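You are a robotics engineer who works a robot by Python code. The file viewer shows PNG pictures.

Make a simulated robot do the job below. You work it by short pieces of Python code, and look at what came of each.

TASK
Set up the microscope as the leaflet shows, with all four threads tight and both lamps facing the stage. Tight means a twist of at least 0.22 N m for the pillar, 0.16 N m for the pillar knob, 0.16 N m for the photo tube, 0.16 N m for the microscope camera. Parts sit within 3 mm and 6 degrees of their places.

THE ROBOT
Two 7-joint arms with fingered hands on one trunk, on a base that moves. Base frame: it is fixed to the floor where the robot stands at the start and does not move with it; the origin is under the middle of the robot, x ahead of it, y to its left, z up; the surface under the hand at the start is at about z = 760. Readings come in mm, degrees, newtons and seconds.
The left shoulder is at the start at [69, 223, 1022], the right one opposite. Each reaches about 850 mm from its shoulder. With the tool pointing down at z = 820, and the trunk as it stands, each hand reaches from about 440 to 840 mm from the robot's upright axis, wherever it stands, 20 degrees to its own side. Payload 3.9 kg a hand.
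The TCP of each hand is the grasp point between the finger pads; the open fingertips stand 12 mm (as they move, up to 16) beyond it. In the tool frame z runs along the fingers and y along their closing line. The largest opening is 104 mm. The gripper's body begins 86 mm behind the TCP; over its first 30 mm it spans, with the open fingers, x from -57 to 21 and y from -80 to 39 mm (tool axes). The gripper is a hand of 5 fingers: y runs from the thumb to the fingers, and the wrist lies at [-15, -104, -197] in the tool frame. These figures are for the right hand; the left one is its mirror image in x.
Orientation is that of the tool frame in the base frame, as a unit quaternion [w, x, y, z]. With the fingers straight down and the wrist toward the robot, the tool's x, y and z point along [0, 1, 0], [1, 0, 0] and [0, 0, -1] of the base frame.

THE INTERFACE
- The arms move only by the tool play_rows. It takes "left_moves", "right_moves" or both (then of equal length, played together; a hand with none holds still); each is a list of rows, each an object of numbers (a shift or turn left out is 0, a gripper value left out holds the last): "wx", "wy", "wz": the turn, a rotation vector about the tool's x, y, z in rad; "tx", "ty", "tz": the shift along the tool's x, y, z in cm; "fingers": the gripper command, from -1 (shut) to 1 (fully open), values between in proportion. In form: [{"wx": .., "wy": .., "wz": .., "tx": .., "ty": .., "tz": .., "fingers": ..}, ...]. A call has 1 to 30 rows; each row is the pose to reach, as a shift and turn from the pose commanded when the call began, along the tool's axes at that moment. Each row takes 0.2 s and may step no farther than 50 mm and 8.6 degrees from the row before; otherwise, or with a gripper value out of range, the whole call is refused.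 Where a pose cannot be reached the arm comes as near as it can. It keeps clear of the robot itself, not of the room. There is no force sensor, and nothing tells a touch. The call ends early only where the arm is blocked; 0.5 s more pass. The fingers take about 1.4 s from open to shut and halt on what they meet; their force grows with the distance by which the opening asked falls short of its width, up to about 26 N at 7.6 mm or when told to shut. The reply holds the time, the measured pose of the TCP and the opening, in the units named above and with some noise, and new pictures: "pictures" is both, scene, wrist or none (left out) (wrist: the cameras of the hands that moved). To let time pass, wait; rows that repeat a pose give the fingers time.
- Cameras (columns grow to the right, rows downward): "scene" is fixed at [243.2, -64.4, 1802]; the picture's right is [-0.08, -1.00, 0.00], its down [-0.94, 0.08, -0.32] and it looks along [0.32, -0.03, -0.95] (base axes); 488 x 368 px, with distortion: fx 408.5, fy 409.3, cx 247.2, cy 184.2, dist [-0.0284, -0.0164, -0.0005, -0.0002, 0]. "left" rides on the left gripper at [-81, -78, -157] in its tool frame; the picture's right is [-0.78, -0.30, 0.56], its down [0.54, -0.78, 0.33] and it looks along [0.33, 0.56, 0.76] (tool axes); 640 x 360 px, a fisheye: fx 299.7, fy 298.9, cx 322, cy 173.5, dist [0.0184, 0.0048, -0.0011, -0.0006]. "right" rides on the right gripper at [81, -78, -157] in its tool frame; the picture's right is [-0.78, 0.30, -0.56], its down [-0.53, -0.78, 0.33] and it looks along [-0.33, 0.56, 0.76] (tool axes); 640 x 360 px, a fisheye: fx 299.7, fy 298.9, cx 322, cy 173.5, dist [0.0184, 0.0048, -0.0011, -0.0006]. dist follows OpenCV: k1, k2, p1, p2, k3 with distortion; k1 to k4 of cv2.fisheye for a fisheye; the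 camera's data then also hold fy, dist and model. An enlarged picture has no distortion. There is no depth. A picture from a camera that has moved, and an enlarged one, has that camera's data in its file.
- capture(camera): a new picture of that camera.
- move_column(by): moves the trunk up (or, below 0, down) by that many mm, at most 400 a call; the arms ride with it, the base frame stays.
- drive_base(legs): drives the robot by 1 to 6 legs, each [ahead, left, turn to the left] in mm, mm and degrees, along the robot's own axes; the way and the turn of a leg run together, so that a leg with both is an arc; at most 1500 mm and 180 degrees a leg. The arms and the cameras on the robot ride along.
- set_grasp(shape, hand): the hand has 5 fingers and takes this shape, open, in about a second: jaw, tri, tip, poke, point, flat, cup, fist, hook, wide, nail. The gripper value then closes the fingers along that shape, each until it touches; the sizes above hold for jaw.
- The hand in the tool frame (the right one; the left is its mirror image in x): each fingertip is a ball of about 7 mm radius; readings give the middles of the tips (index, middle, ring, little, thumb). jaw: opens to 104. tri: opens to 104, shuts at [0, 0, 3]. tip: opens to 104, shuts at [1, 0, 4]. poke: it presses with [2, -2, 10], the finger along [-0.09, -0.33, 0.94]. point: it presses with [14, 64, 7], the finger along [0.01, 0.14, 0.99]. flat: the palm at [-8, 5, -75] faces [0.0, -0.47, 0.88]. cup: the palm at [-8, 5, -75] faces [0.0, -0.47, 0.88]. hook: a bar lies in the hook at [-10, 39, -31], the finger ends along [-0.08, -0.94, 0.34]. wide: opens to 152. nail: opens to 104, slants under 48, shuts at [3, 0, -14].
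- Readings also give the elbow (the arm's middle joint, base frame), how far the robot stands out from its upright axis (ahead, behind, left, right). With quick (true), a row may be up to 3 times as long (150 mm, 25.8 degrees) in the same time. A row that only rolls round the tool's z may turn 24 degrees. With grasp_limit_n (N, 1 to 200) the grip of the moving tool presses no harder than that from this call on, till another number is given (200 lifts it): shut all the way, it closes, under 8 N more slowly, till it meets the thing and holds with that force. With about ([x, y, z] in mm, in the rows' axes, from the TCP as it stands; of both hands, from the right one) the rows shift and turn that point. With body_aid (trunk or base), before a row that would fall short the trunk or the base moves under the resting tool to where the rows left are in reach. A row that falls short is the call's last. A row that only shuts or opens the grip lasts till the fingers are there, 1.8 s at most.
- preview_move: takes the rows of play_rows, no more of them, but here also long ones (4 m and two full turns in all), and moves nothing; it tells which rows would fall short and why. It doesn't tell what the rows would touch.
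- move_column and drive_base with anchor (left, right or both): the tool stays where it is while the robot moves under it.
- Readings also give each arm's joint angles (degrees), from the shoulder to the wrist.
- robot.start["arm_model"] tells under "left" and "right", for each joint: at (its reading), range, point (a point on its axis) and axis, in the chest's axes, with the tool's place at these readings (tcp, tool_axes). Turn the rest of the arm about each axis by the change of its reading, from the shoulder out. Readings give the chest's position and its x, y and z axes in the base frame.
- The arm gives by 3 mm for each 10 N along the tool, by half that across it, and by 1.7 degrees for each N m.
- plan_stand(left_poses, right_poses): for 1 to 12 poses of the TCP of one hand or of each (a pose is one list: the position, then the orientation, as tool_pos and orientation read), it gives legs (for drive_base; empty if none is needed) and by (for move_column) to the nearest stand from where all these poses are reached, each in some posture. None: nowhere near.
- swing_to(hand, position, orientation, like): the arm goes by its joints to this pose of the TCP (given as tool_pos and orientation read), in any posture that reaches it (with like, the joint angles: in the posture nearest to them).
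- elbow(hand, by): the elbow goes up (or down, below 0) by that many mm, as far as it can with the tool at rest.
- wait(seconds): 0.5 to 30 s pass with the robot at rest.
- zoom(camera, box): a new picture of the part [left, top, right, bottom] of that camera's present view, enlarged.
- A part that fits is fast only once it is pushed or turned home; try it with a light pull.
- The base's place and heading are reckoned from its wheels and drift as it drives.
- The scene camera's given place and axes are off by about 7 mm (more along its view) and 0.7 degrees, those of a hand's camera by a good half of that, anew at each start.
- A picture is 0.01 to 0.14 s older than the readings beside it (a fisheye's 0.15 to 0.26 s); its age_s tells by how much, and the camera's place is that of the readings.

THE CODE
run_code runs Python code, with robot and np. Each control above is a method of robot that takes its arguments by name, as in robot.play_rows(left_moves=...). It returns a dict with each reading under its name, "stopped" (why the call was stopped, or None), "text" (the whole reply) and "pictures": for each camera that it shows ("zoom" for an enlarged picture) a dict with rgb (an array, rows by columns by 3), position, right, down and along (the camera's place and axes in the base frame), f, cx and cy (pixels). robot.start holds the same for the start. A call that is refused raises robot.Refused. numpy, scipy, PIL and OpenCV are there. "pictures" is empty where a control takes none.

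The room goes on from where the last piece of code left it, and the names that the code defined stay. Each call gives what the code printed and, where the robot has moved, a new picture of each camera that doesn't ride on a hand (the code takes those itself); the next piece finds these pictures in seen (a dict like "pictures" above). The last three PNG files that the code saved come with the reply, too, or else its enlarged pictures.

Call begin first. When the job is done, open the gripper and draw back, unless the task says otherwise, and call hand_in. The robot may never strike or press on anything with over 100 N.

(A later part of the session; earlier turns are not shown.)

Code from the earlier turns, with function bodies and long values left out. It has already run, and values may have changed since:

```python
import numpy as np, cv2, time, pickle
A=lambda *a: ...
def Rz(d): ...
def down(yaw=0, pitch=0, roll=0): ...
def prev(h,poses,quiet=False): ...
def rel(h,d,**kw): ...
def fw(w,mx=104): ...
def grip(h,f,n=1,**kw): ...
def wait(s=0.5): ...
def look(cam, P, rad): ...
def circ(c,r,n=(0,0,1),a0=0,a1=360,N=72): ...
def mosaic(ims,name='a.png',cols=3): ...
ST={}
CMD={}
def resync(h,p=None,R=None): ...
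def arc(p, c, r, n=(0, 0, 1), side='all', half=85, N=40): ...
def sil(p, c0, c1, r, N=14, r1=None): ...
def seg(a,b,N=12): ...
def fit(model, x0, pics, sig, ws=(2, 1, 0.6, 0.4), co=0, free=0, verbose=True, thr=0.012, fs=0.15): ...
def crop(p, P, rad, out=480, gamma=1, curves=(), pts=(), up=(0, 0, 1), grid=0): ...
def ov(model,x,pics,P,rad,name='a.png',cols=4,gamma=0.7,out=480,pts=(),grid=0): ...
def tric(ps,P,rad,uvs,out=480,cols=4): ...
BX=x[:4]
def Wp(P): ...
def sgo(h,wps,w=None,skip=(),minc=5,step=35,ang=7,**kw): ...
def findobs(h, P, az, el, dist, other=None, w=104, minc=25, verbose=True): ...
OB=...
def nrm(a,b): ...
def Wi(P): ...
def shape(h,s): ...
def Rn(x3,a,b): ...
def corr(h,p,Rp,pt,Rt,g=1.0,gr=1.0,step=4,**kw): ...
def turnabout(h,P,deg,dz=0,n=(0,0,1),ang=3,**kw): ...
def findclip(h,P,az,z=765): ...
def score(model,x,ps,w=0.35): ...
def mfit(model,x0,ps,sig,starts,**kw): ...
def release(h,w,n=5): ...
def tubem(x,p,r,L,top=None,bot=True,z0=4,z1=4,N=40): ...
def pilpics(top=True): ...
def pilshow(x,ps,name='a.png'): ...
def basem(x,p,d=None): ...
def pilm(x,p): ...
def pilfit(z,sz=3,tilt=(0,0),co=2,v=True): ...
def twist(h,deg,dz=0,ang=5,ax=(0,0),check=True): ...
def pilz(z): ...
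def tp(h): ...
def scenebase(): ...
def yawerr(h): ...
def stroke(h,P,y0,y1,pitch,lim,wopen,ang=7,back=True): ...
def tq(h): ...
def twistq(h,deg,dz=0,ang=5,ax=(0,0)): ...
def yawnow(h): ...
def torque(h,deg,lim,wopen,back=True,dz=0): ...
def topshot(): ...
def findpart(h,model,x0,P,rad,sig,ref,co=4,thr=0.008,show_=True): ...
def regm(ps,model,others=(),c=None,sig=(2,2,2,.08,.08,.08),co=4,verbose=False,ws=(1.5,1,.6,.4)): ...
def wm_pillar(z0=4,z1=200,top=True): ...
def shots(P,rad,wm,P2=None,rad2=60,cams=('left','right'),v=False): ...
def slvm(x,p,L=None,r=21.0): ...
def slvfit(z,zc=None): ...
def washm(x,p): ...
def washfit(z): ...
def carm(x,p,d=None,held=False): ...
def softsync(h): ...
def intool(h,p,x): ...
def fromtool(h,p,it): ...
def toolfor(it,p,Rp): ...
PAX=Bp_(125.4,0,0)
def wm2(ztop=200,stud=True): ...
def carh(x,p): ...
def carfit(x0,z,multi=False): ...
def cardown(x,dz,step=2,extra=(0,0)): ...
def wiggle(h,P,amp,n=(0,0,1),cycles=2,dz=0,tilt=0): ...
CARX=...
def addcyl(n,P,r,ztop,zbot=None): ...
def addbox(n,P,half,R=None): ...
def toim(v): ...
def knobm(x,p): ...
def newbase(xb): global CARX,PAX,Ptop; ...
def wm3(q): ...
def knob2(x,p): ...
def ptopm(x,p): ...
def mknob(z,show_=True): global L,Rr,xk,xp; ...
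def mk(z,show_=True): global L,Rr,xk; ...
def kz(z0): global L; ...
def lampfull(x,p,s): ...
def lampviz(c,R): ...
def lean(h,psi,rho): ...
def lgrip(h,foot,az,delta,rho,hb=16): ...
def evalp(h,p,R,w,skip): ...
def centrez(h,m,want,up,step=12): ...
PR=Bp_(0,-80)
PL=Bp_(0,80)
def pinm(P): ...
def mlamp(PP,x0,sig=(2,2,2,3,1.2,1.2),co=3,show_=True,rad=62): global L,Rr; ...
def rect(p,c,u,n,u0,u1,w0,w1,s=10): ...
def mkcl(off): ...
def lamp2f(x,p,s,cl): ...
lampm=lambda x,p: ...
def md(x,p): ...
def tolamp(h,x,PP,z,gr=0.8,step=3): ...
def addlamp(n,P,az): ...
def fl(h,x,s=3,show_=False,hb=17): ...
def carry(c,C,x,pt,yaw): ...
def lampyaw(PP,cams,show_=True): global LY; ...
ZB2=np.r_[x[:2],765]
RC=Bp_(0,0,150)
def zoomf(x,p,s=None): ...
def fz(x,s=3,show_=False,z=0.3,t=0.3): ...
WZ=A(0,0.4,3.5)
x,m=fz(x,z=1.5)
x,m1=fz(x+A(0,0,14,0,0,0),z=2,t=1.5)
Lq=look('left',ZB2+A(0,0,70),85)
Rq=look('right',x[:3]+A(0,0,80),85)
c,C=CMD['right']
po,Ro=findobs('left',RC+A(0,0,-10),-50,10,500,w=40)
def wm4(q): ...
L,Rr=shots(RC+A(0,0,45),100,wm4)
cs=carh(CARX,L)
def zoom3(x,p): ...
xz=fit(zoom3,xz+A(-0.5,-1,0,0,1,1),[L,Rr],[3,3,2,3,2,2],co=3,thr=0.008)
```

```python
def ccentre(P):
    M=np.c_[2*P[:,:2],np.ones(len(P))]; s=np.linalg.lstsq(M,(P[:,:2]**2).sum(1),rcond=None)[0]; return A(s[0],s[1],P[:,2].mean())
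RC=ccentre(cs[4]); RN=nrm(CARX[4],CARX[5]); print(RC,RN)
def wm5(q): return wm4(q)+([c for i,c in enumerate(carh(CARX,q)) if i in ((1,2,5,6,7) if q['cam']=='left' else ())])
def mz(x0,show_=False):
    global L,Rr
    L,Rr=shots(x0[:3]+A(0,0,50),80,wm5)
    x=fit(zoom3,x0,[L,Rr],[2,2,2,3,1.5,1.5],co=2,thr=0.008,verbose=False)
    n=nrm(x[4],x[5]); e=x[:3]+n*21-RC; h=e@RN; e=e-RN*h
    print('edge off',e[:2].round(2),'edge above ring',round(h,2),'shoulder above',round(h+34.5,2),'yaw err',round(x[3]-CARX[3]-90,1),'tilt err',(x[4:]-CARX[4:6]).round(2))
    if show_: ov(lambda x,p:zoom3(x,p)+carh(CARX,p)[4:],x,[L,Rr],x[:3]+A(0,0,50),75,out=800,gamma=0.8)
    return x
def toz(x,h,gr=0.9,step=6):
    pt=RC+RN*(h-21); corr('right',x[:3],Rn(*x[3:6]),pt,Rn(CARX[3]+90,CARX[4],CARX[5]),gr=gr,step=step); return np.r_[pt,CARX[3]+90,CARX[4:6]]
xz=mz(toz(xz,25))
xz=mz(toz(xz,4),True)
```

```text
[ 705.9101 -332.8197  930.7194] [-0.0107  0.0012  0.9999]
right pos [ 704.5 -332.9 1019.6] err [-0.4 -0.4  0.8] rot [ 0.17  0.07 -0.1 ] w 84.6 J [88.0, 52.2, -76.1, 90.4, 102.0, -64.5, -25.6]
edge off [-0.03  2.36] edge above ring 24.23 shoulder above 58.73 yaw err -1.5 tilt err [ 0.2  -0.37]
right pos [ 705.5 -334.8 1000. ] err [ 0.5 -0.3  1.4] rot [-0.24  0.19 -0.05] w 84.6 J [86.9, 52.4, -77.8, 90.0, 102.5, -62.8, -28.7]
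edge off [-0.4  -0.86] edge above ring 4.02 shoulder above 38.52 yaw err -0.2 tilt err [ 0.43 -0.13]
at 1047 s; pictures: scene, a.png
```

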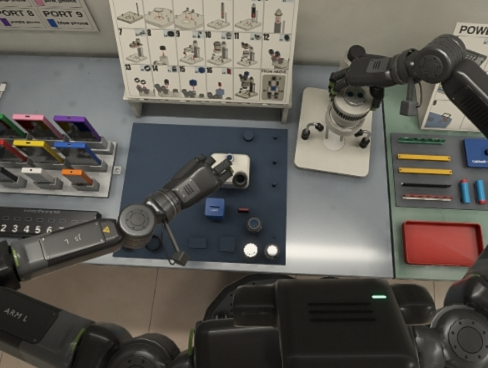

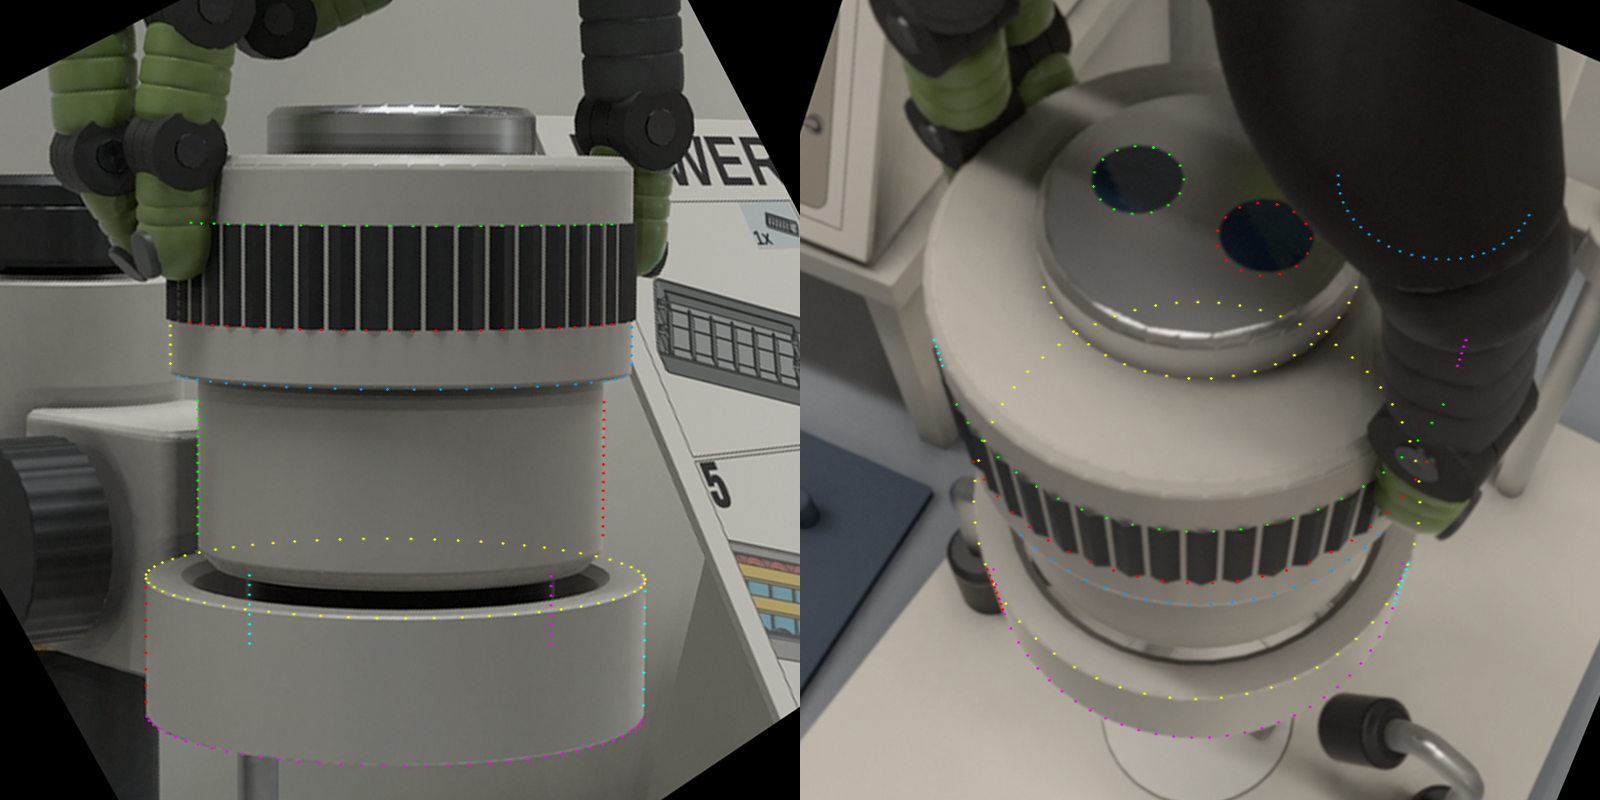

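```python
def hz(x): return (x[:3]+nrm(x[4],x[5])*21-RC)@RN
for h in (-5,-15,-26,-33):
    xz=mz(toz(xz,h,gr=0.6,step=3),h==-33)
    if hz(xz)>h+2.2: print('lagging'); ov(lambda x,p:zoom3(x,p)+carh(CARX,p)[4:],xz,[L,Rr],xz[:3]+A(0,0,50),75,out=800,gamma=0.8); break
```

```text
right pos [ 704.5 -334.7  987.9] err [-0.8 -1.1 -1.7] rot [-0.13  0.08  0.08] w 84.7 J [85.7, 52.5, -78.0, 90.4, 101.5, -61.5, -28.8]
edge off [0.81 0.07] edge above ring -6.33 shoulder above 28.17 yaw err -0.0 tilt err [-0.01 -0.11]
right pos [ 703.4 -332.6  980.9] err [-1.2  1.  -0. ] rot [-0.09 -0.04  0.08] w 85.2 J [84.8, 52.7, -78.1, 90.8, 101.1, -60.5, -29.0]
edge off [-0.56 -0.2 ] edge above ring -14.43 shoulder above 20.07 yaw err -0.7 tilt err [-0.09  0.03]
right pos [ 705.4 -334.5  969.2] err [ 0.1 -1.1 -0.2] rot [-0.09  0.01  0.13] w 85.3 J [83.5, 52.4, -78.2, 90.2, 101.0, -59.8, -30.3]
edge off [-0.48  0.14] edge above ring -25.97 shoulder above 8.53 yaw err -0.5 tilt err [0.21 0.09]
right pos [ 705.5 -335.2  962.5] err [-0.3 -1.6  0.2] rot [-0.14  0.14 -0.15] w 85.3 J [82.7, 52.3, -78.3, 90.0, 100.8, -59.2, -30.8]
edge off [ 0.43 -0.11] edge above ring -32.96 shoulder above 1.54 yaw err -0.3 tilt err [ 0.2  -0.24]
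at 1054 s; pictures: scene, a.png
```

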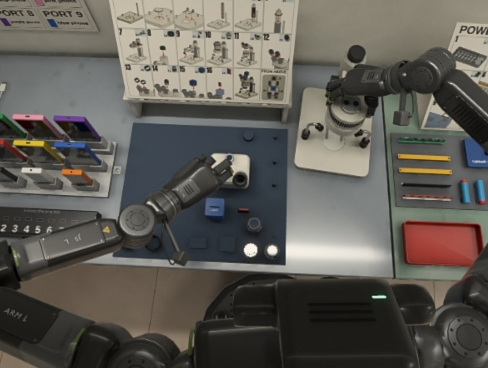

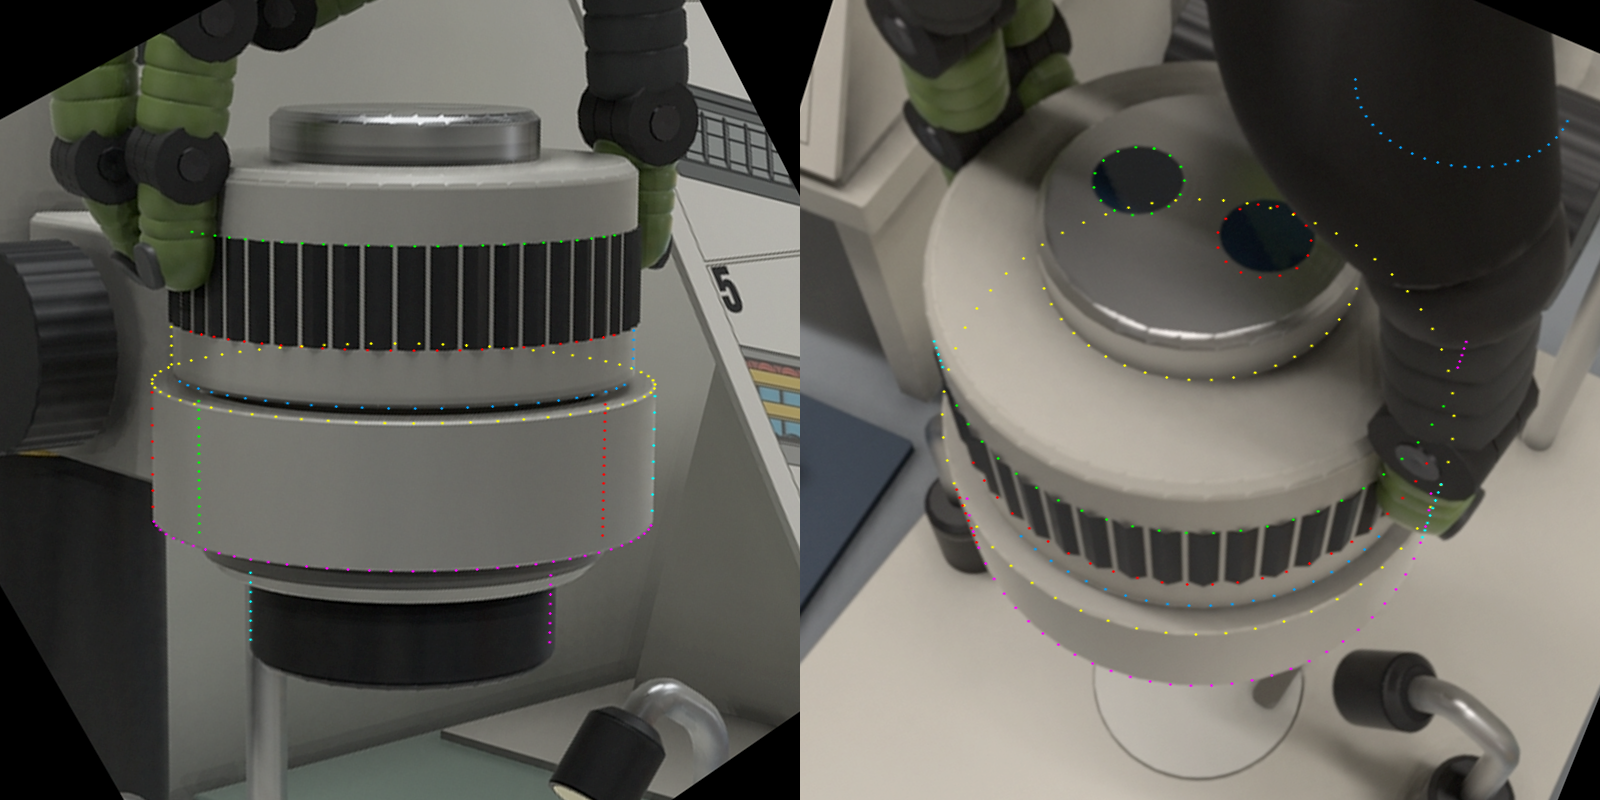

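```python
rel('right',A(0,0,-3.2),step=2)
xz=mz(xz-A(0,0,1.5,0,0,0))
release('right',104,n=4)
xz=mz(xz,True)
```

```text
right pos [ 706.4 -335.1  961.3] err [ 0.6 -1.5  2.2] rot [-0.14  0.14 -0.15] w 83.3 J [82.5, 52.3, -78.3, 89.9, 100.6, -58.9, -30.8]
edge off [0.9  0.77] edge above ring -34.36 shoulder above 0.14 yaw err 0.5 tilt err [-0.11 -0.04]
right width 97.6
edge off [0.23 0.33] edge above ring -34.22 shoulder above 0.28 yaw err 0.2 tilt err [0.02 0.28]
at 1066 s; pictures: scene, a.png
```

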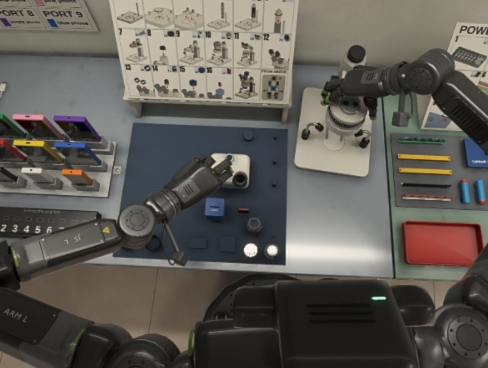

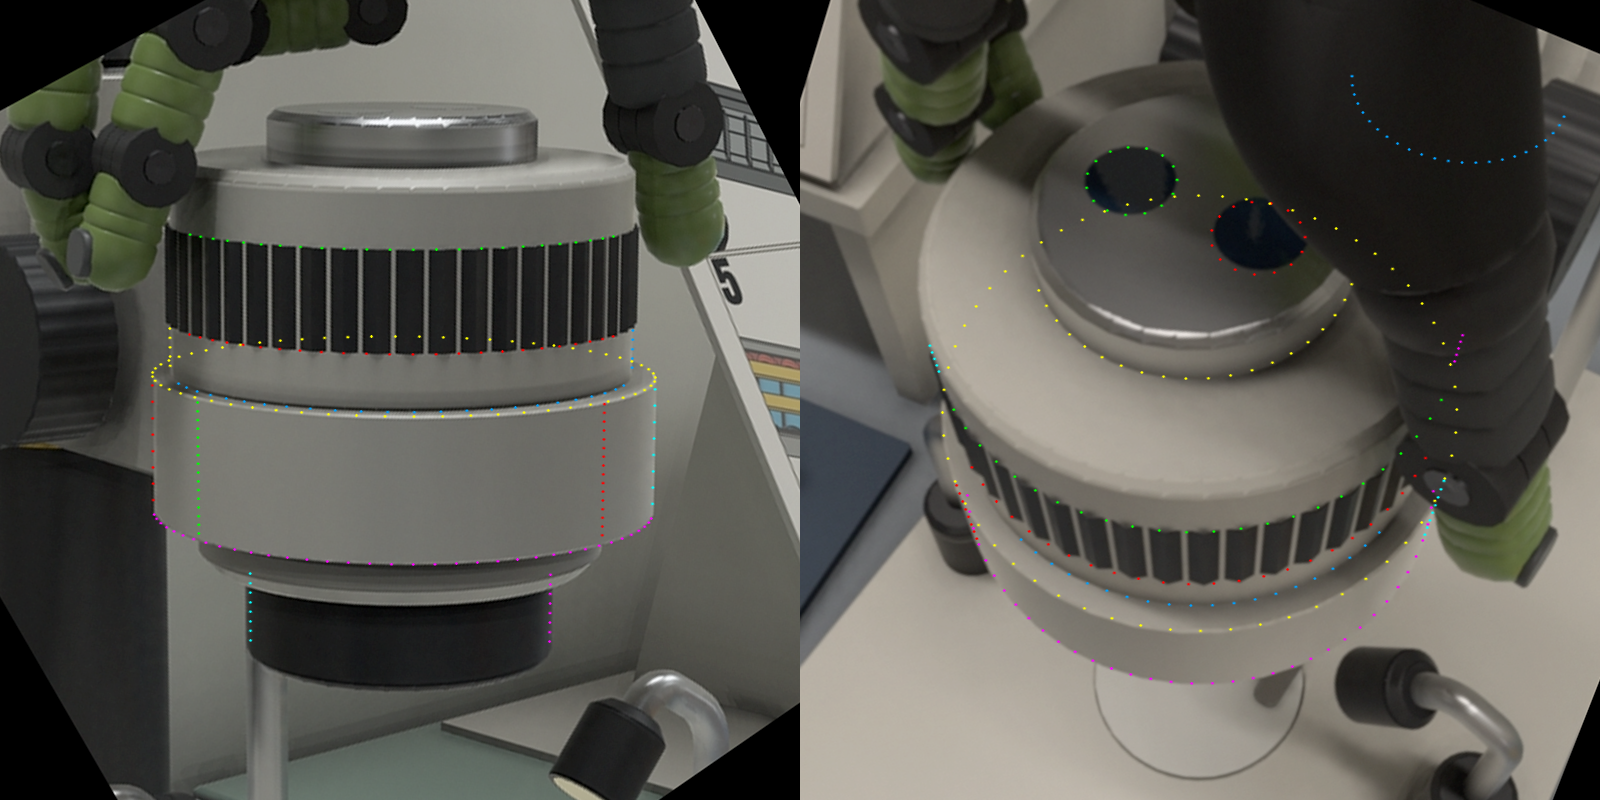

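```python
ZX=xz.copy()
rel('right',A(0,0,70),step=15)
addcyl('zoomb',Wi(RC),44,972,876); addcyl('boss',Wi(RC),25,980,970)
HP=Wp(A(629,-44,765)); print(HP,OB['head'],OB['tubes'])
sgo('right',[(A(640,-300,1045),down(55))],w=100)
po,Ro=findobs('left',HP+A(0,0,40),-60,16,400,w=40)
sgo('left',[(A(600,100,990),CMD['left'][1]),(po,Ro)],w=40)
grip('right',fw(60))
pr,Rr_=findobs('right',HP+A(0,0,40),50,25,330,w=60)
sgo('right',[(pr,Rr_)],w=60)
wait(0.5); HV=[look('left',HP+A(0,0,45),80),look('right',HP+A(0,0,45),80)]
mosaic([crop(p,HP+A(0,0,45),78,out=800,gamma=0.7) for p in HV],cols=2)
```

```text
right pos [ 704.9 -335.1 1028. ] err [-0.9 -1.5 -1.1] rot [-0.11  0.25 -0.26] w 97.6 J [88.4, 51.6, -75.6, 89.0, 103.0, -66.1, -28.4]
[628.2745 -41.1372 765.    ] ('box', array([629., -44., 793.]), array([[ 0.9919,  0.1271,  0.    ],
       [-0.1271,  0.9919, -0.    ],
       [-0.    ,  0.    ,  1.    ]]), array([43., 53., 32.])) ('box', array([585., -38., 830.]), array([[ 0.9919,  0.1271,  0.    ],
       [-0.1271,  0.9919, -0.    ],
       [-0.    ,  0.    ,  1.    ]]), array([32., 54., 25.]))
clearance (53.1, 'zoomb', 40, 0, 3) other arm 217
right pos [ 640.4 -301.  1043.5] err [ 0.4 -1.  -1.5] rot [ 0.22 -0.07  0.2 ] w 97.6 J [92.9, 56.4, -78.4, 107.8, 96.0, -64.3, -2.9]
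obs [589. 176. 931.] ((52.5, 'phones', 52), 395, array([  85.,   92., -113.,  116.,   -2.,   24.,  -11.]), (50, -90)) 13
clearance (52.5, 'phones', 52, 12, 13) other arm 239
left pos [588.3 175.  931.3] err [-1.  -1.   0.4] rot [-0.34  0.03 -0.04] w 39.8 J [115.9, 92.8, -143.3, 115.7, -4.7, 24.8, -9.3]
right width 60.7 tips [[7.3, 36.7, 4.0], [-8.6, 37.8, 3.9], [-25.5, -7.3, -55.3], [-35.8, -8.4, -61.2], [-0.3, -37.4, 2.9]]
obs [ 599. -217.  852.] ((63.4, 'stand', 40), 278, array([ 57.,  55., -84., 121.,  26., -31.,  19.]), (50, -90)) 54
clearance (42.6, 'zoomb', 33, 3, 7) other arm 302
right pos [ 597.1 -217.3  850.6] err [-1.7 -0.4 -1.2] rot [-0.16  0.22 -0.06] w 60.7 J [56.4, 54.4, -83.3, 121.8, 26.6, -31.7, 18.2]
at 1083 s; pictures: scene, a.png
```

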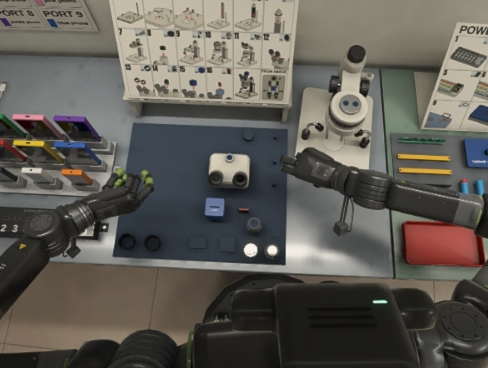

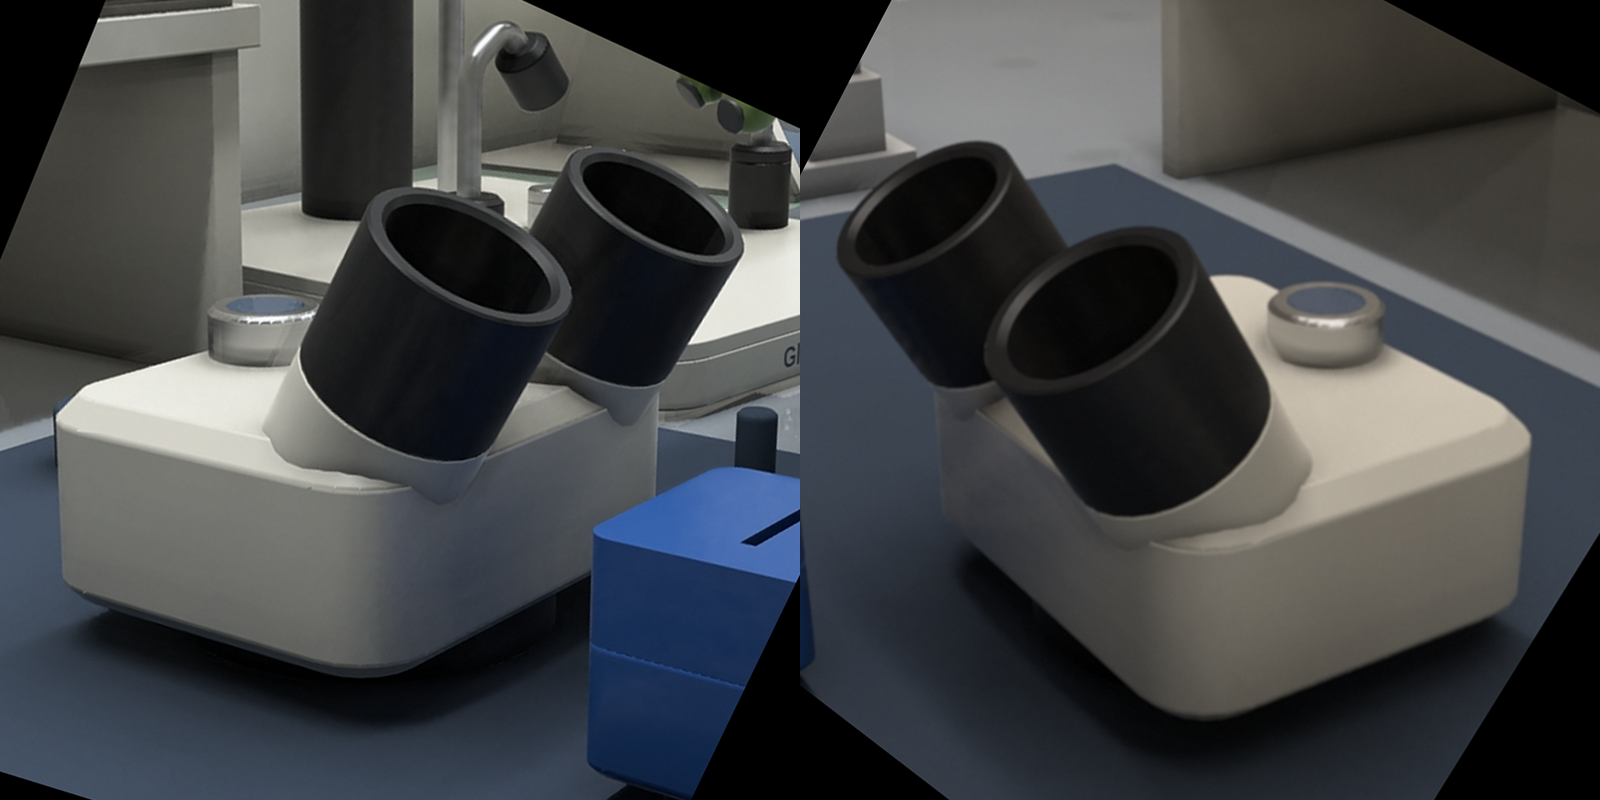

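```python
def headf(x,p,s,parts='all'):
    R=Rn(x[3],x[4],x[5]); c=A(x[:3]); n=R[:,2]; T=lambda v:c+np.asarray(v,float)@R.T
    bx,hx,hy,rc,z0,z1,tx,ty,tz,ta,ro,ri,px,pz,pr=s
    o=R.T@(p['o']-c); cs=[]
    ax=R@A(-np.sin(np.radians(ta)),0,np.cos(np.radians(ta)))
    sy=np.sign(o[1]) if 'sy' not in p else p['sy']
    for sg in (sy,-sy):
        m=T((tx,sg*ty,tz))
        if parts!='box':
            cs+=[circ(m,ri,ax,N=30)]
            if sg==sy: cs+=sil(p,m-ax*3,m-ax*27,ro,12)
            else: cs+=sil(p,m-ax*3,m-ax*14,ro,6)
    cs+=[circ(T((px,0,pz)),7.9,n,N=20)]
    for z in (z0,z1): cs+=[seg(T((bx-hx+rc+(0 if z==z0 else 18),sy*hy,z)),T((bx+hx-rc,sy*hy,z)),16)]
    cs+=[seg(T((bx-hx,-hy+rc,z0)),T((bx-hx,hy-rc,z0)),16)]
    for (a,b) in ((bx+hx-rc,sy*(hy-rc)),(bx-hx+rc,-sy*(hy-rc))):
        ss=sil(p,T((a,b,z0+2)),T((a,b,z1-2)),rc,10); cen=T((bx,0,z0))
        v=T((a,b,z0))-p['o']; e=np.cross(v,n); sgn=np.sign(e@(T((a,b,z0))-cen))
        cs.append(ss[0] if np.sign(e@(ss[0][0]-T((a,b,z0+2))))==sgn else ss[1])
    return cs
HS=A(0,42,52,12,13,45,-47,30,78,30,19,15.3,31.3,59.6,11.5)
xh=np.r_[HP,-7,0,0]
ov(lambda x,p:headf(x,p,HS),xh,HV,HP+A(0,0,45),78,out=800,gamma=0.7)
```

```text
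at 1083 s; pictures: a.png
```

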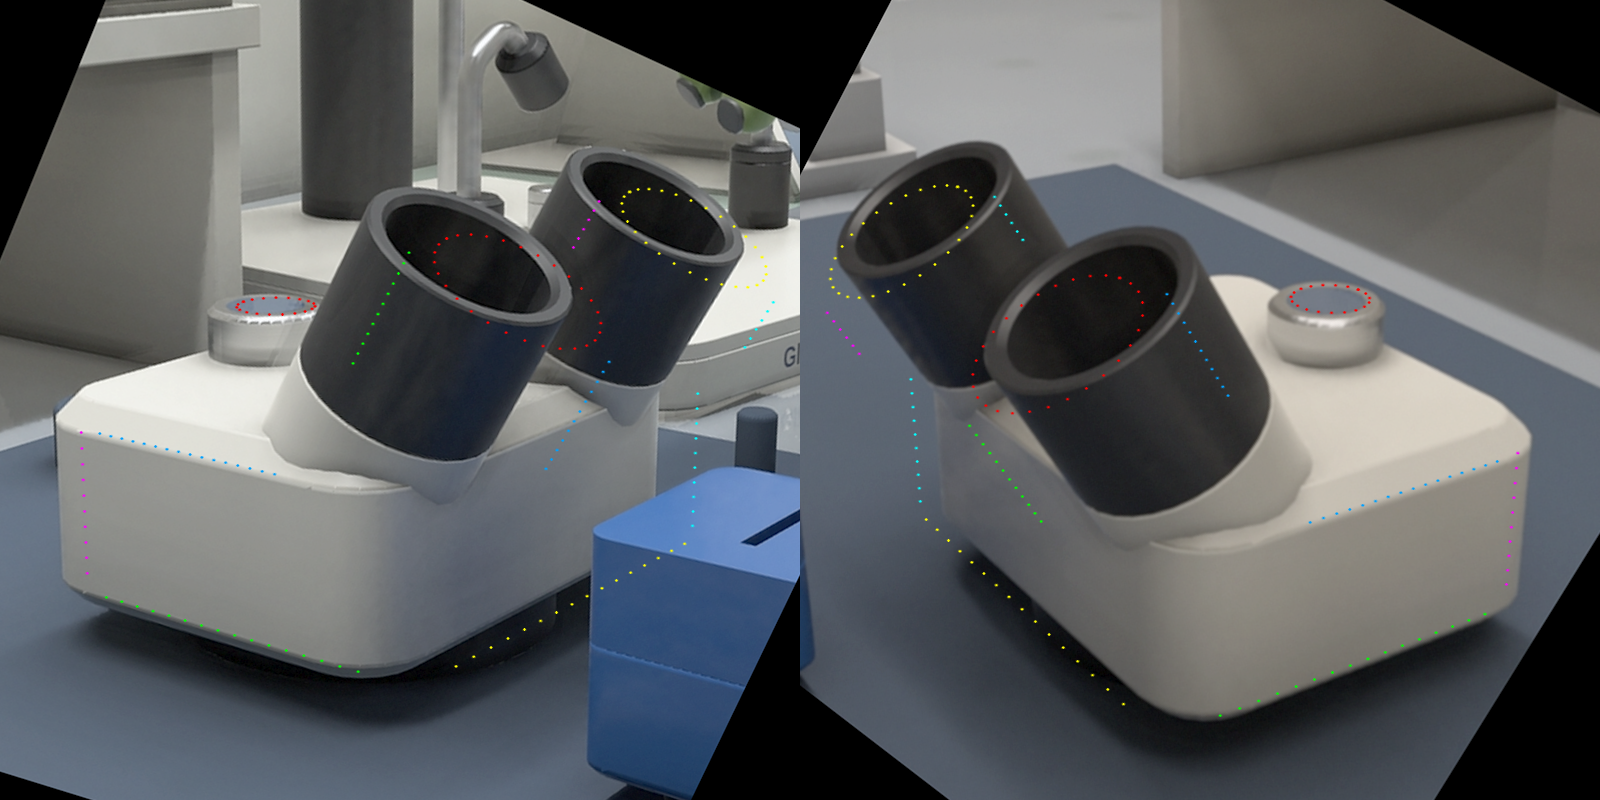

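```python
Cn=HP+A(0,0,45)
pts=[tric(HV,Cn,78,uv,out=800,cols=2) for uv in ([(468,255),(923,208)],[(652,207),(1090,310)],[(263,305),(1323,299)])]
for P_ in pts: print(Rz(7)@(np.asarray(P_)[:3]-HP))
```

```text
tri [592.7  -2.7 847.8] miss [0.9, 0.9]
tri [585.8 -64.4 847.2] miss [0.99, 0.99]
tri [660.3 -42.4 824.3] miss [0.84, 0.84]
[-40.0299  33.8385  82.8267]
[-39.2788 -28.2599  82.1846]
[31.9075  2.6401 59.2969]
at 1083 s; pictures: none, as the robot has not moved
```

```python
HV[0]['kk']=0; HV[1]['kk']=1
HS=A(4.5,40.5,52,12,14,45,-40,31,82.5,30,19,15.3,31.3,59.4,11.5)
c0=HP+Rz(-7)@A(0,2.7,0)
def md(x,p): k=p['kk']; return headf(np.r_[x[3*k:3*k+3],x[6],0,0],p,x[7:])
x0=np.r_[c0,c0,-7,HS]
sig=np.r_[1,1,0.7,1,1,0.7,0.5, 2,2,1.5,2,1.5,1.5,0.01,0.7,1.5,2,0.5,0.5,1,1,0.01]
xx=fit(md,x0,HV,sig,ws=(2.5,2,1.4,1,.6,.4),thr=0.006)
ov(md,xx,HV,Cn,78,out=800,gamma=0.7)
```

```text
fit [629.7  -39.35 765.1  627.34 -40.5  764.52  -6.84   5.36  41.73  52.3   13.56  12.    44.66 -40.    31.    82.85  29.92  18.88  15.12  31.73  59.5   11.5 ] med [0.1, 0.06] n [174, 175]
at 1083 s; pictures: a.png
```

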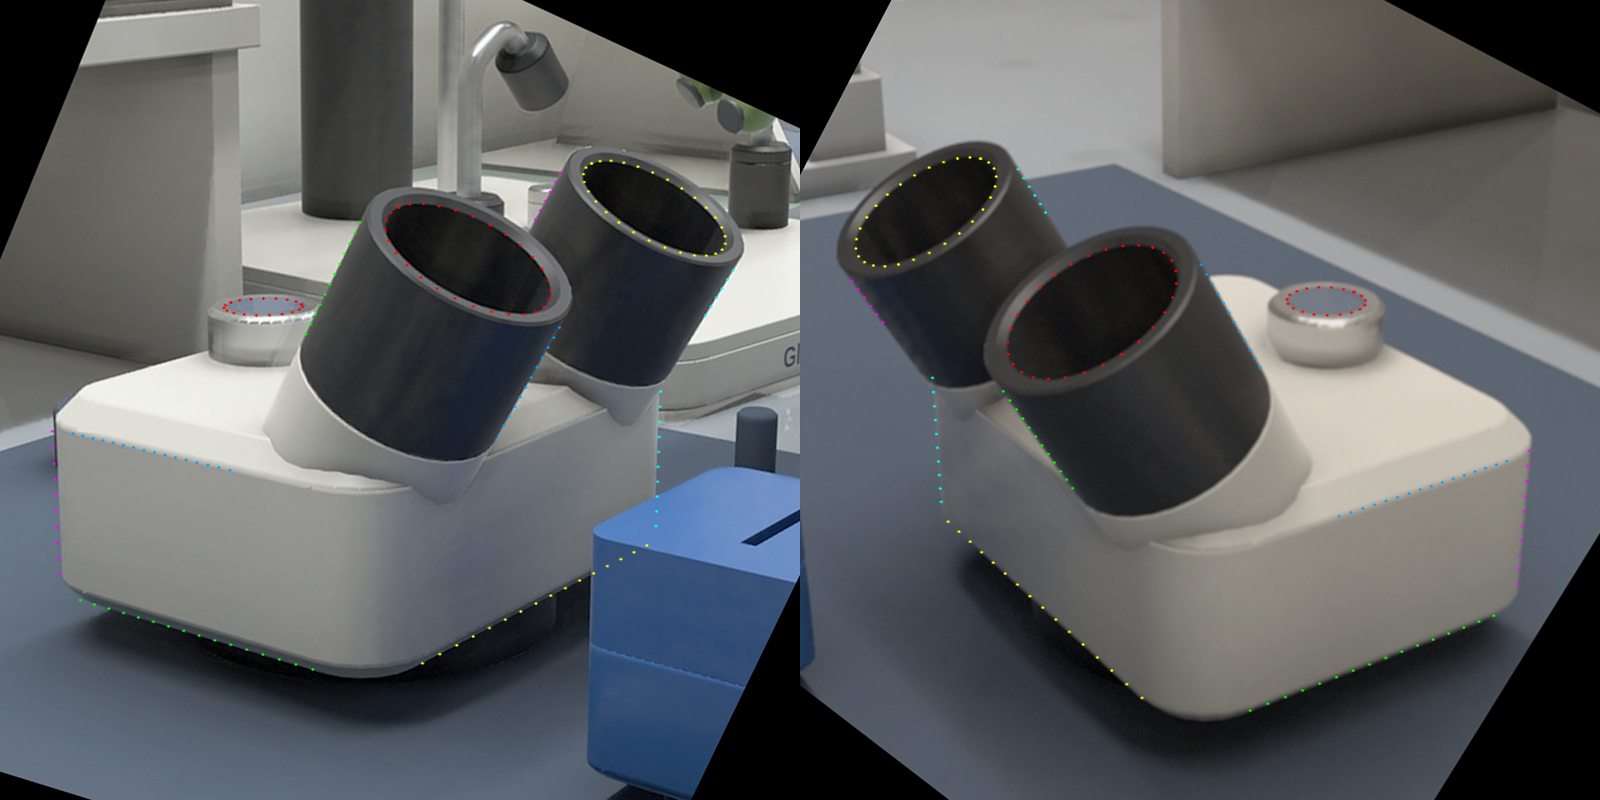

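```python
HS=xx[7:].copy(); sh=HS[0]; HS[0]=0; HS[6]-=sh; HS[12]-=sh; HS[1]=41.5; HS[2]=52; HS[4]=14.0
HC=(xx[:3]+xx[3:6])/2+Rz(xx[6])@A(sh,0,0); HC[2]=765; XH=np.r_[HC,xx[6],0,0]; print(XH,HS)
headm=lambda x,p:headf(x,p,HS)
GH=A(4,0,30)
def hgrip(x): R=down(x[3]+90); return x[:3]+Rz(x[3])@GH+A(0,0,0),R
p,R=hgrip(XH)
sgo('right',[(A(600,-200,930),CMD['right'][1]),(p+A(0,-10,150),R)],w=60)
shape('right','wide'); grip('right',fw(126,152))
resync('right',p+A(0,0,125),R)
print(ST['r']['right_fingertips']); print(prev('right',[(p,R)]))
def fh(x,s=3,show_=False,z=0.3,t=0.3): return findpart('right',headm,x,x[:3]+A(-5,0,50),80,[s,s,z,2,t,t],Rz(x[3])@GH,show_=show_,co=s+1)
x,m=fh(XH,show_=True)
```

```text
[633.8436 -40.5626 765.      -6.8351   0.       0.    ] [  0.      41.5     52.      13.5596  14.      44.6593 -45.3634  30.9986  82.848   29.9224  18.8761  15.1244  26.3624  59.4958  11.5   ]
clearance (75.2, 'tubes', 0, 4, 8) other arm 143
right pos [638.1 -52.  945.4] err [ 0.3 -1.   0.4] rot [ 0.01  0.11 -0.16] w 60.7 J [84.1, 17.4, -85.0, 85.6, 92.8, -56.2, -17.7]
right width 126.8 tips [[6.5, 69.3, -4.6], [-10.7, 70.1, -2.6], [-27.9, 69.4, -6.3], [-42.8, 66.9, -26.4], [0.1, -69.9, -5.3]]
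right pos [637.8 -40.5 920. ] err [-0.   0.5  0. ] rot [ 0.01  0.11 -0.16] w 126.8 J [80.6, 15.4, -84.6, 83.8, 89.5, -55.3, -17.9]
[[6.5, 69.3, -4.6], [-10.7, 70.1, -2.6], [-27.9, 69.4, -6.3], [-42.8, 66.9, -26.4], [0.5, -71.3, -4.5]]
True
fit [632.03 -43.71 764.99  -6.93   0.23   0.14] med [0.08] n [149] 
in tool [  0.9  -3.1 124.5] tips [[6.5, 69.3, -4.6], [-10.7, 70.1, -2.6], [0.5, -71.3, -4.5]]
at 1089 s; pictures: scene, a.png
```

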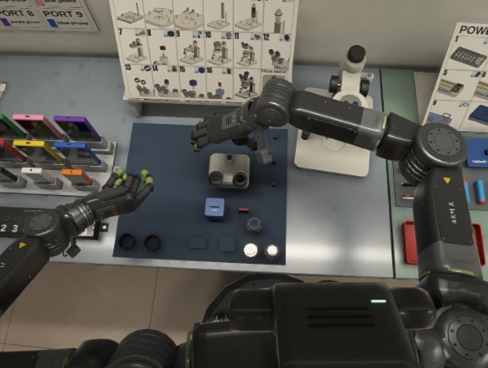

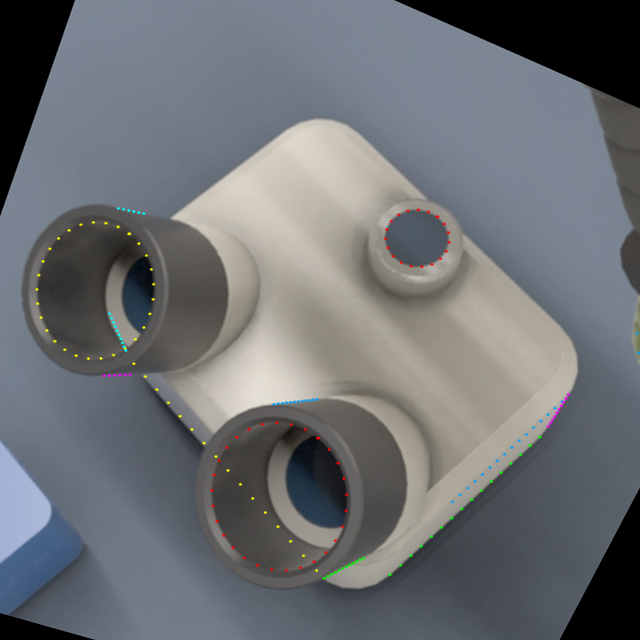

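```python
WH=A(0,-0.3,0)
po,Ro=findobs('left',HC+A(0,0,60),-38,12,440,w=40)
sgo('left',[(po,Ro)],w=40)
centrez('right',m,WH,55,step=15)
x,m=fh(x,z=1.5)
centrez('right',m,WH,20,step=10)
x,m=fh(x,z=1.5)
Lq=look('left',HC+A(0,0,70),95); Rq=look('right',HC+A(0,0,60),95)
mosaic([crop(Lq,HC+A(0,0,70),92,out=800,gamma=0.6),crop(Rq,HC+A(0,0,60),92,out=800,gamma=0.6)],cols=2)
```

```text
obs [483. 202. 882.] ((77.1, 'phones', 40), 199, array([ 104.,  114., -141.,  128.,    1.,   13.,   15.]), (50, -90)) 42
clearance (52.7, 'phones', 51, 0, 8) other arm 123
left pos [480.7 201.4 881.8] err [-2.3 -0.7  0.1] rot [-0.06 -0.1   0.14] w 39.8 J [101.7, 114.3, -139.5, 128.7, 5.7, 12.9, 11.5]
right pos [637.7 -42.8 852.4] err [1.1 0.9 1.9] rot [ 0.01  0.11 -0.16] w 126.8 J [73.8, 14.8, -86.5, 80.3, 85.9, -50.6, -21.9]
fit [632.09 -42.57 764.88  -6.98   0.35   0.14] med [0.09] n [129] 
in tool [ 0.4 -0.2 57.4] tips [[6.5, 69.3, -4.6], [-10.7, 70.1, -2.6], [0.5, -71.3, -4.5]]
right pos [637.  -42.3 815.1] err [0.8 1.2 2.1] rot [ 0.01  0.11 -0.16] w 126.8 J [70.7, 13.6, -88.5, 76.8, 85.5, -47.2, -24.9]
fit [631.26 -42.55 765.24  -6.94   0.4    0.08] med [0.08] n [115] 
in tool [-0.2 -0.8 19.8] tips [[6.5, 69.3, -4.6], [-10.7, 70.1, -2.6], [0.5, -71.3, -4.5]]
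at 1096 s; pictures: scene, a.png
```

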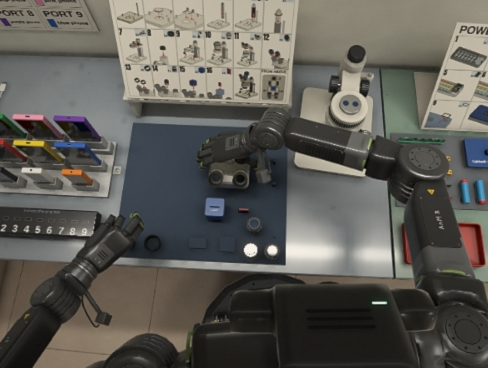

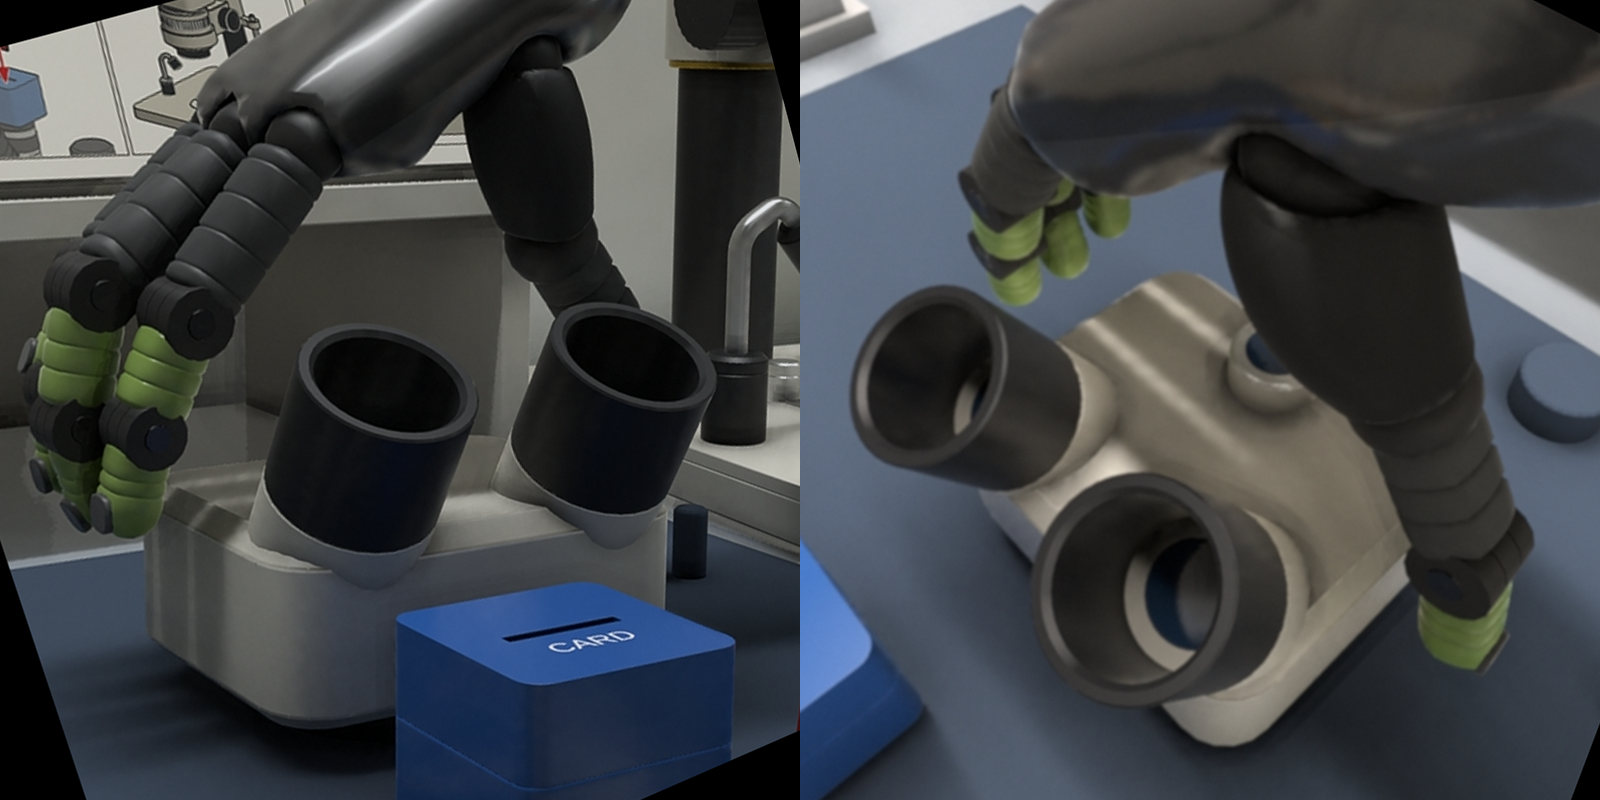

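```python
centrez('right',m,WH,3.0,step=6)
x,m=fh(x,z=1.5)
centrez('right',m,WH,3.0,step=6)
grip('right',fw(112,152),grasp_limit_n=12)
grip('right',-1,n=2,grasp_limit_n=12)
grip('right',-1,n=2,grasp_limit_n=200)
x,m0=fh(x,z=1.5,t=1)
rel('right',A(0,0,15),step=4)
x,m1=fh(x+A(0,0,14,0,0,0),z=2,t=1.5)
Lq=look('left',HC+A(0,0,60),85); Rq=look('right',HC+A(0,0,60),85)
ov(headm,x,[Lq,Rq],HC+A(0,0,60),82,out=800,gamma=0.6)
```

```text
right pos [636.8 -42.7 796.5] err [0.5 1.3 0.2] rot [ 0.01  0.11 -0.16] w 126.8 J [68.9, 13.3, -88.7, 75.3, 85.0, -46.0, -26.5]
fit [632.59 -42.11 764.22  -6.96   0.47   0.08] med [0.1] n [102] 
in tool [-0.3  0.8  1.9] tips [[6.5, 69.3, -4.6], [-10.7, 70.1, -2.6], [0.5, -71.3, -4.5]]
right pos [636.7 -42.4 797.5] err [-0.1  0.6  0.2] rot [ 0.01  0.11 -0.16] w 126.8 J [68.9, 13.1, -88.7, 74.9, 85.1, -46.1, -26.6]
right width 111.9 tips [[5.9, 61.2, 1.5], [-11.3, 61.2, 2.1], [-26.7, 64.4, -2.0], [-42.0, 58.5, -19.9], [-0.4, -57.8, 0.6]]
right width 96.3 tips [[6.1, 59.3, 2.0], [-10.6, 59.1, 3.5], [-27.0, 58.2, 1.2], [-42.8, 53.7, -17.0], [-0.4, -57.8, 0.6]]
right width 96.7 tips [[6.5, 58.9, 1.7], [-10.6, 59.1, 3.5], [-28.4, 57.8, 0.2], [-42.8, 53.7, -17.0], [-0.2, -56.0, 1.8]]
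fit [631.84 -43.24 764.93  -7.24   0.78   0.45] med [0.11] n [105] 
in tool [1.  1.  4.7] tips [[6.5, 58.9, 1.7], [-10.6, 59.1, 3.5], [0.3, -56.8, 1.3]]
right pos [637.8 -42.  812.6] err [1.  1.  0.3] rot [ 0.    0.   -0.16] w 100.8 J [70.2, 13.5, -88.1, 76.4, 85.0, -47.3, -25.3]
fit [629.05 -40.73 778.63  -6.7    1.71  -0.06] med [0.13] n [80] 
in tool [4.9 1.4 3.6] tips [[6.0, 59.2, 1.0], [-10.6, 59.1, 3.5], [0.3, -56.1, 2.0]]
at 1103 s; pictures: scene, a.png
```

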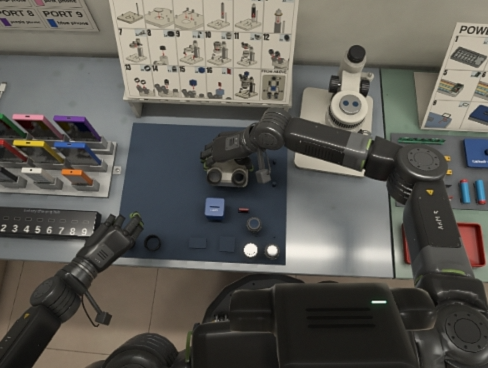

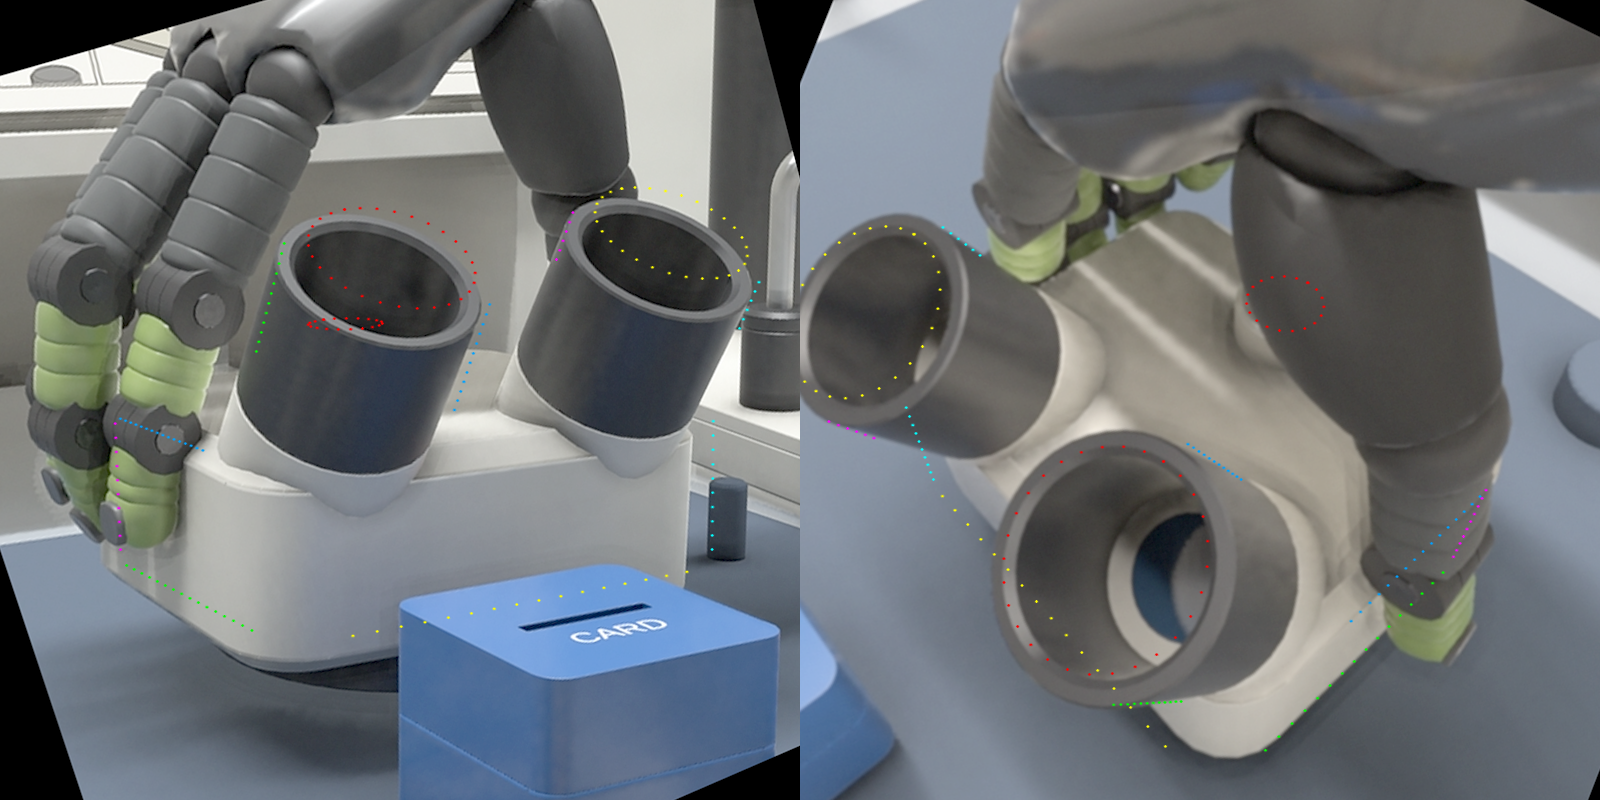

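```python
for p_ in (Lq,Rq):
    for ta in (-3,-5.5,-8):
        c0=HC+A(0,0,14+30)+Rz(-7)@A(4,0,0); x0=np.r_[c0-Rn(-7,ta,0)@GH+(A(1,1,0) if p_ is Lq else A(-1.5,-2,0)),-7,ta,0]
        xx_=fit(headm,x0,[p_],[3,3,2,2,2,1.5],co=3,thr=0.008,ws=(2.5,2,1.4,1,.6,.4))
x=xx_
print(ST['r']['right_fingertips'])
```

```text
fit [634.38 -37.46 775.79  -6.61  -1.17  -0.65] med [0.1] n [143] 
fit [634.63 -37.55 775.87  -6.63  -1.31  -0.64] med [0.09] n [142] 
fit [640.26 -39.5  780.1   -6.79  -5.32  -0.1 ] med [0.2] n [100] 
fit [634.28 -40.92 776.88  -7.17  -0.94  -0.14] med [0.09] n [111] 
fit [634.8  -41.05 779.07  -7.27  -4.29  -0.31] med [0.15] n [64] 
fit [635.96 -40.81 778.69  -7.07  -7.04  -0.45] med [0.18] n [47] 
[[6.0, 59.2, 1.0], [-10.6, 59.1, 3.5], [-28.4, 57.8, 0.2], [-42.8, 53.7, -17.0], [0.3, -56.1, 2.0]]
at 1103 s; pictures: none, as the robot has not moved
```

```python
del OB['head'],OB['tubes']
addcyl('hboss',Wi(HC),26,775,765)
rel('right',A(0,0,25),step=6)
rel('right',A(0,0,110),step=20)
x0=np.r_[634.5,-39,776.5+135,-6.8,-1.2,-0.4]
wait(0.5); Lq=look('left',x0[:3]+A(0,0,45),85); Rq=look('right',x0[:3]+A(0,0,45),85)
xa=fit(headm,x0,[Lq],[3,3,2,2,2,1.5],co=4,thr=0.008,ws=(2.5,2,1.4,1,.6,.4)); xb_=fit(headm,x0,[Rq],[3,3,2,2,2,1.5],co=4,thr=0.008,ws=(2.5,2,1.4,1,.6,.4))
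ov(lambda x,p:headm(xa if p['cam']=='left' else xb_,p)+[circ(xa[:3],30,nrm(xa[4],xa[5]),N=40)],0,[Lq,Rq],x0[:3]+A(0,0,45),80,out=800,gamma=0.6)
```

```text
right pos [636.  -42.6 836.9] err [-0.8  0.4 -0.4] rot [ 0.    0.   -0.16] w 100.9 J [72.2, 14.3, -87.0, 79.1, 85.1, -49.4, -22.8]
right pos [636.4 -43.4 945.7] err [-0.4 -0.4 -1.6] rot [ 0.    0.   -0.16] w 100.8 J [82.4, 16.0, -82.6, 85.0, 90.5, -58.0, -17.0]
fit [633.66 -38.95 909.69  -6.53  -1.25  -0.51] med [0.09] n [141] 
fit [633.03 -41.22 910.62  -6.99  -0.95  -0.33] med [0.07] n [99]
at 1107 s; pictures: scene, a.png
```

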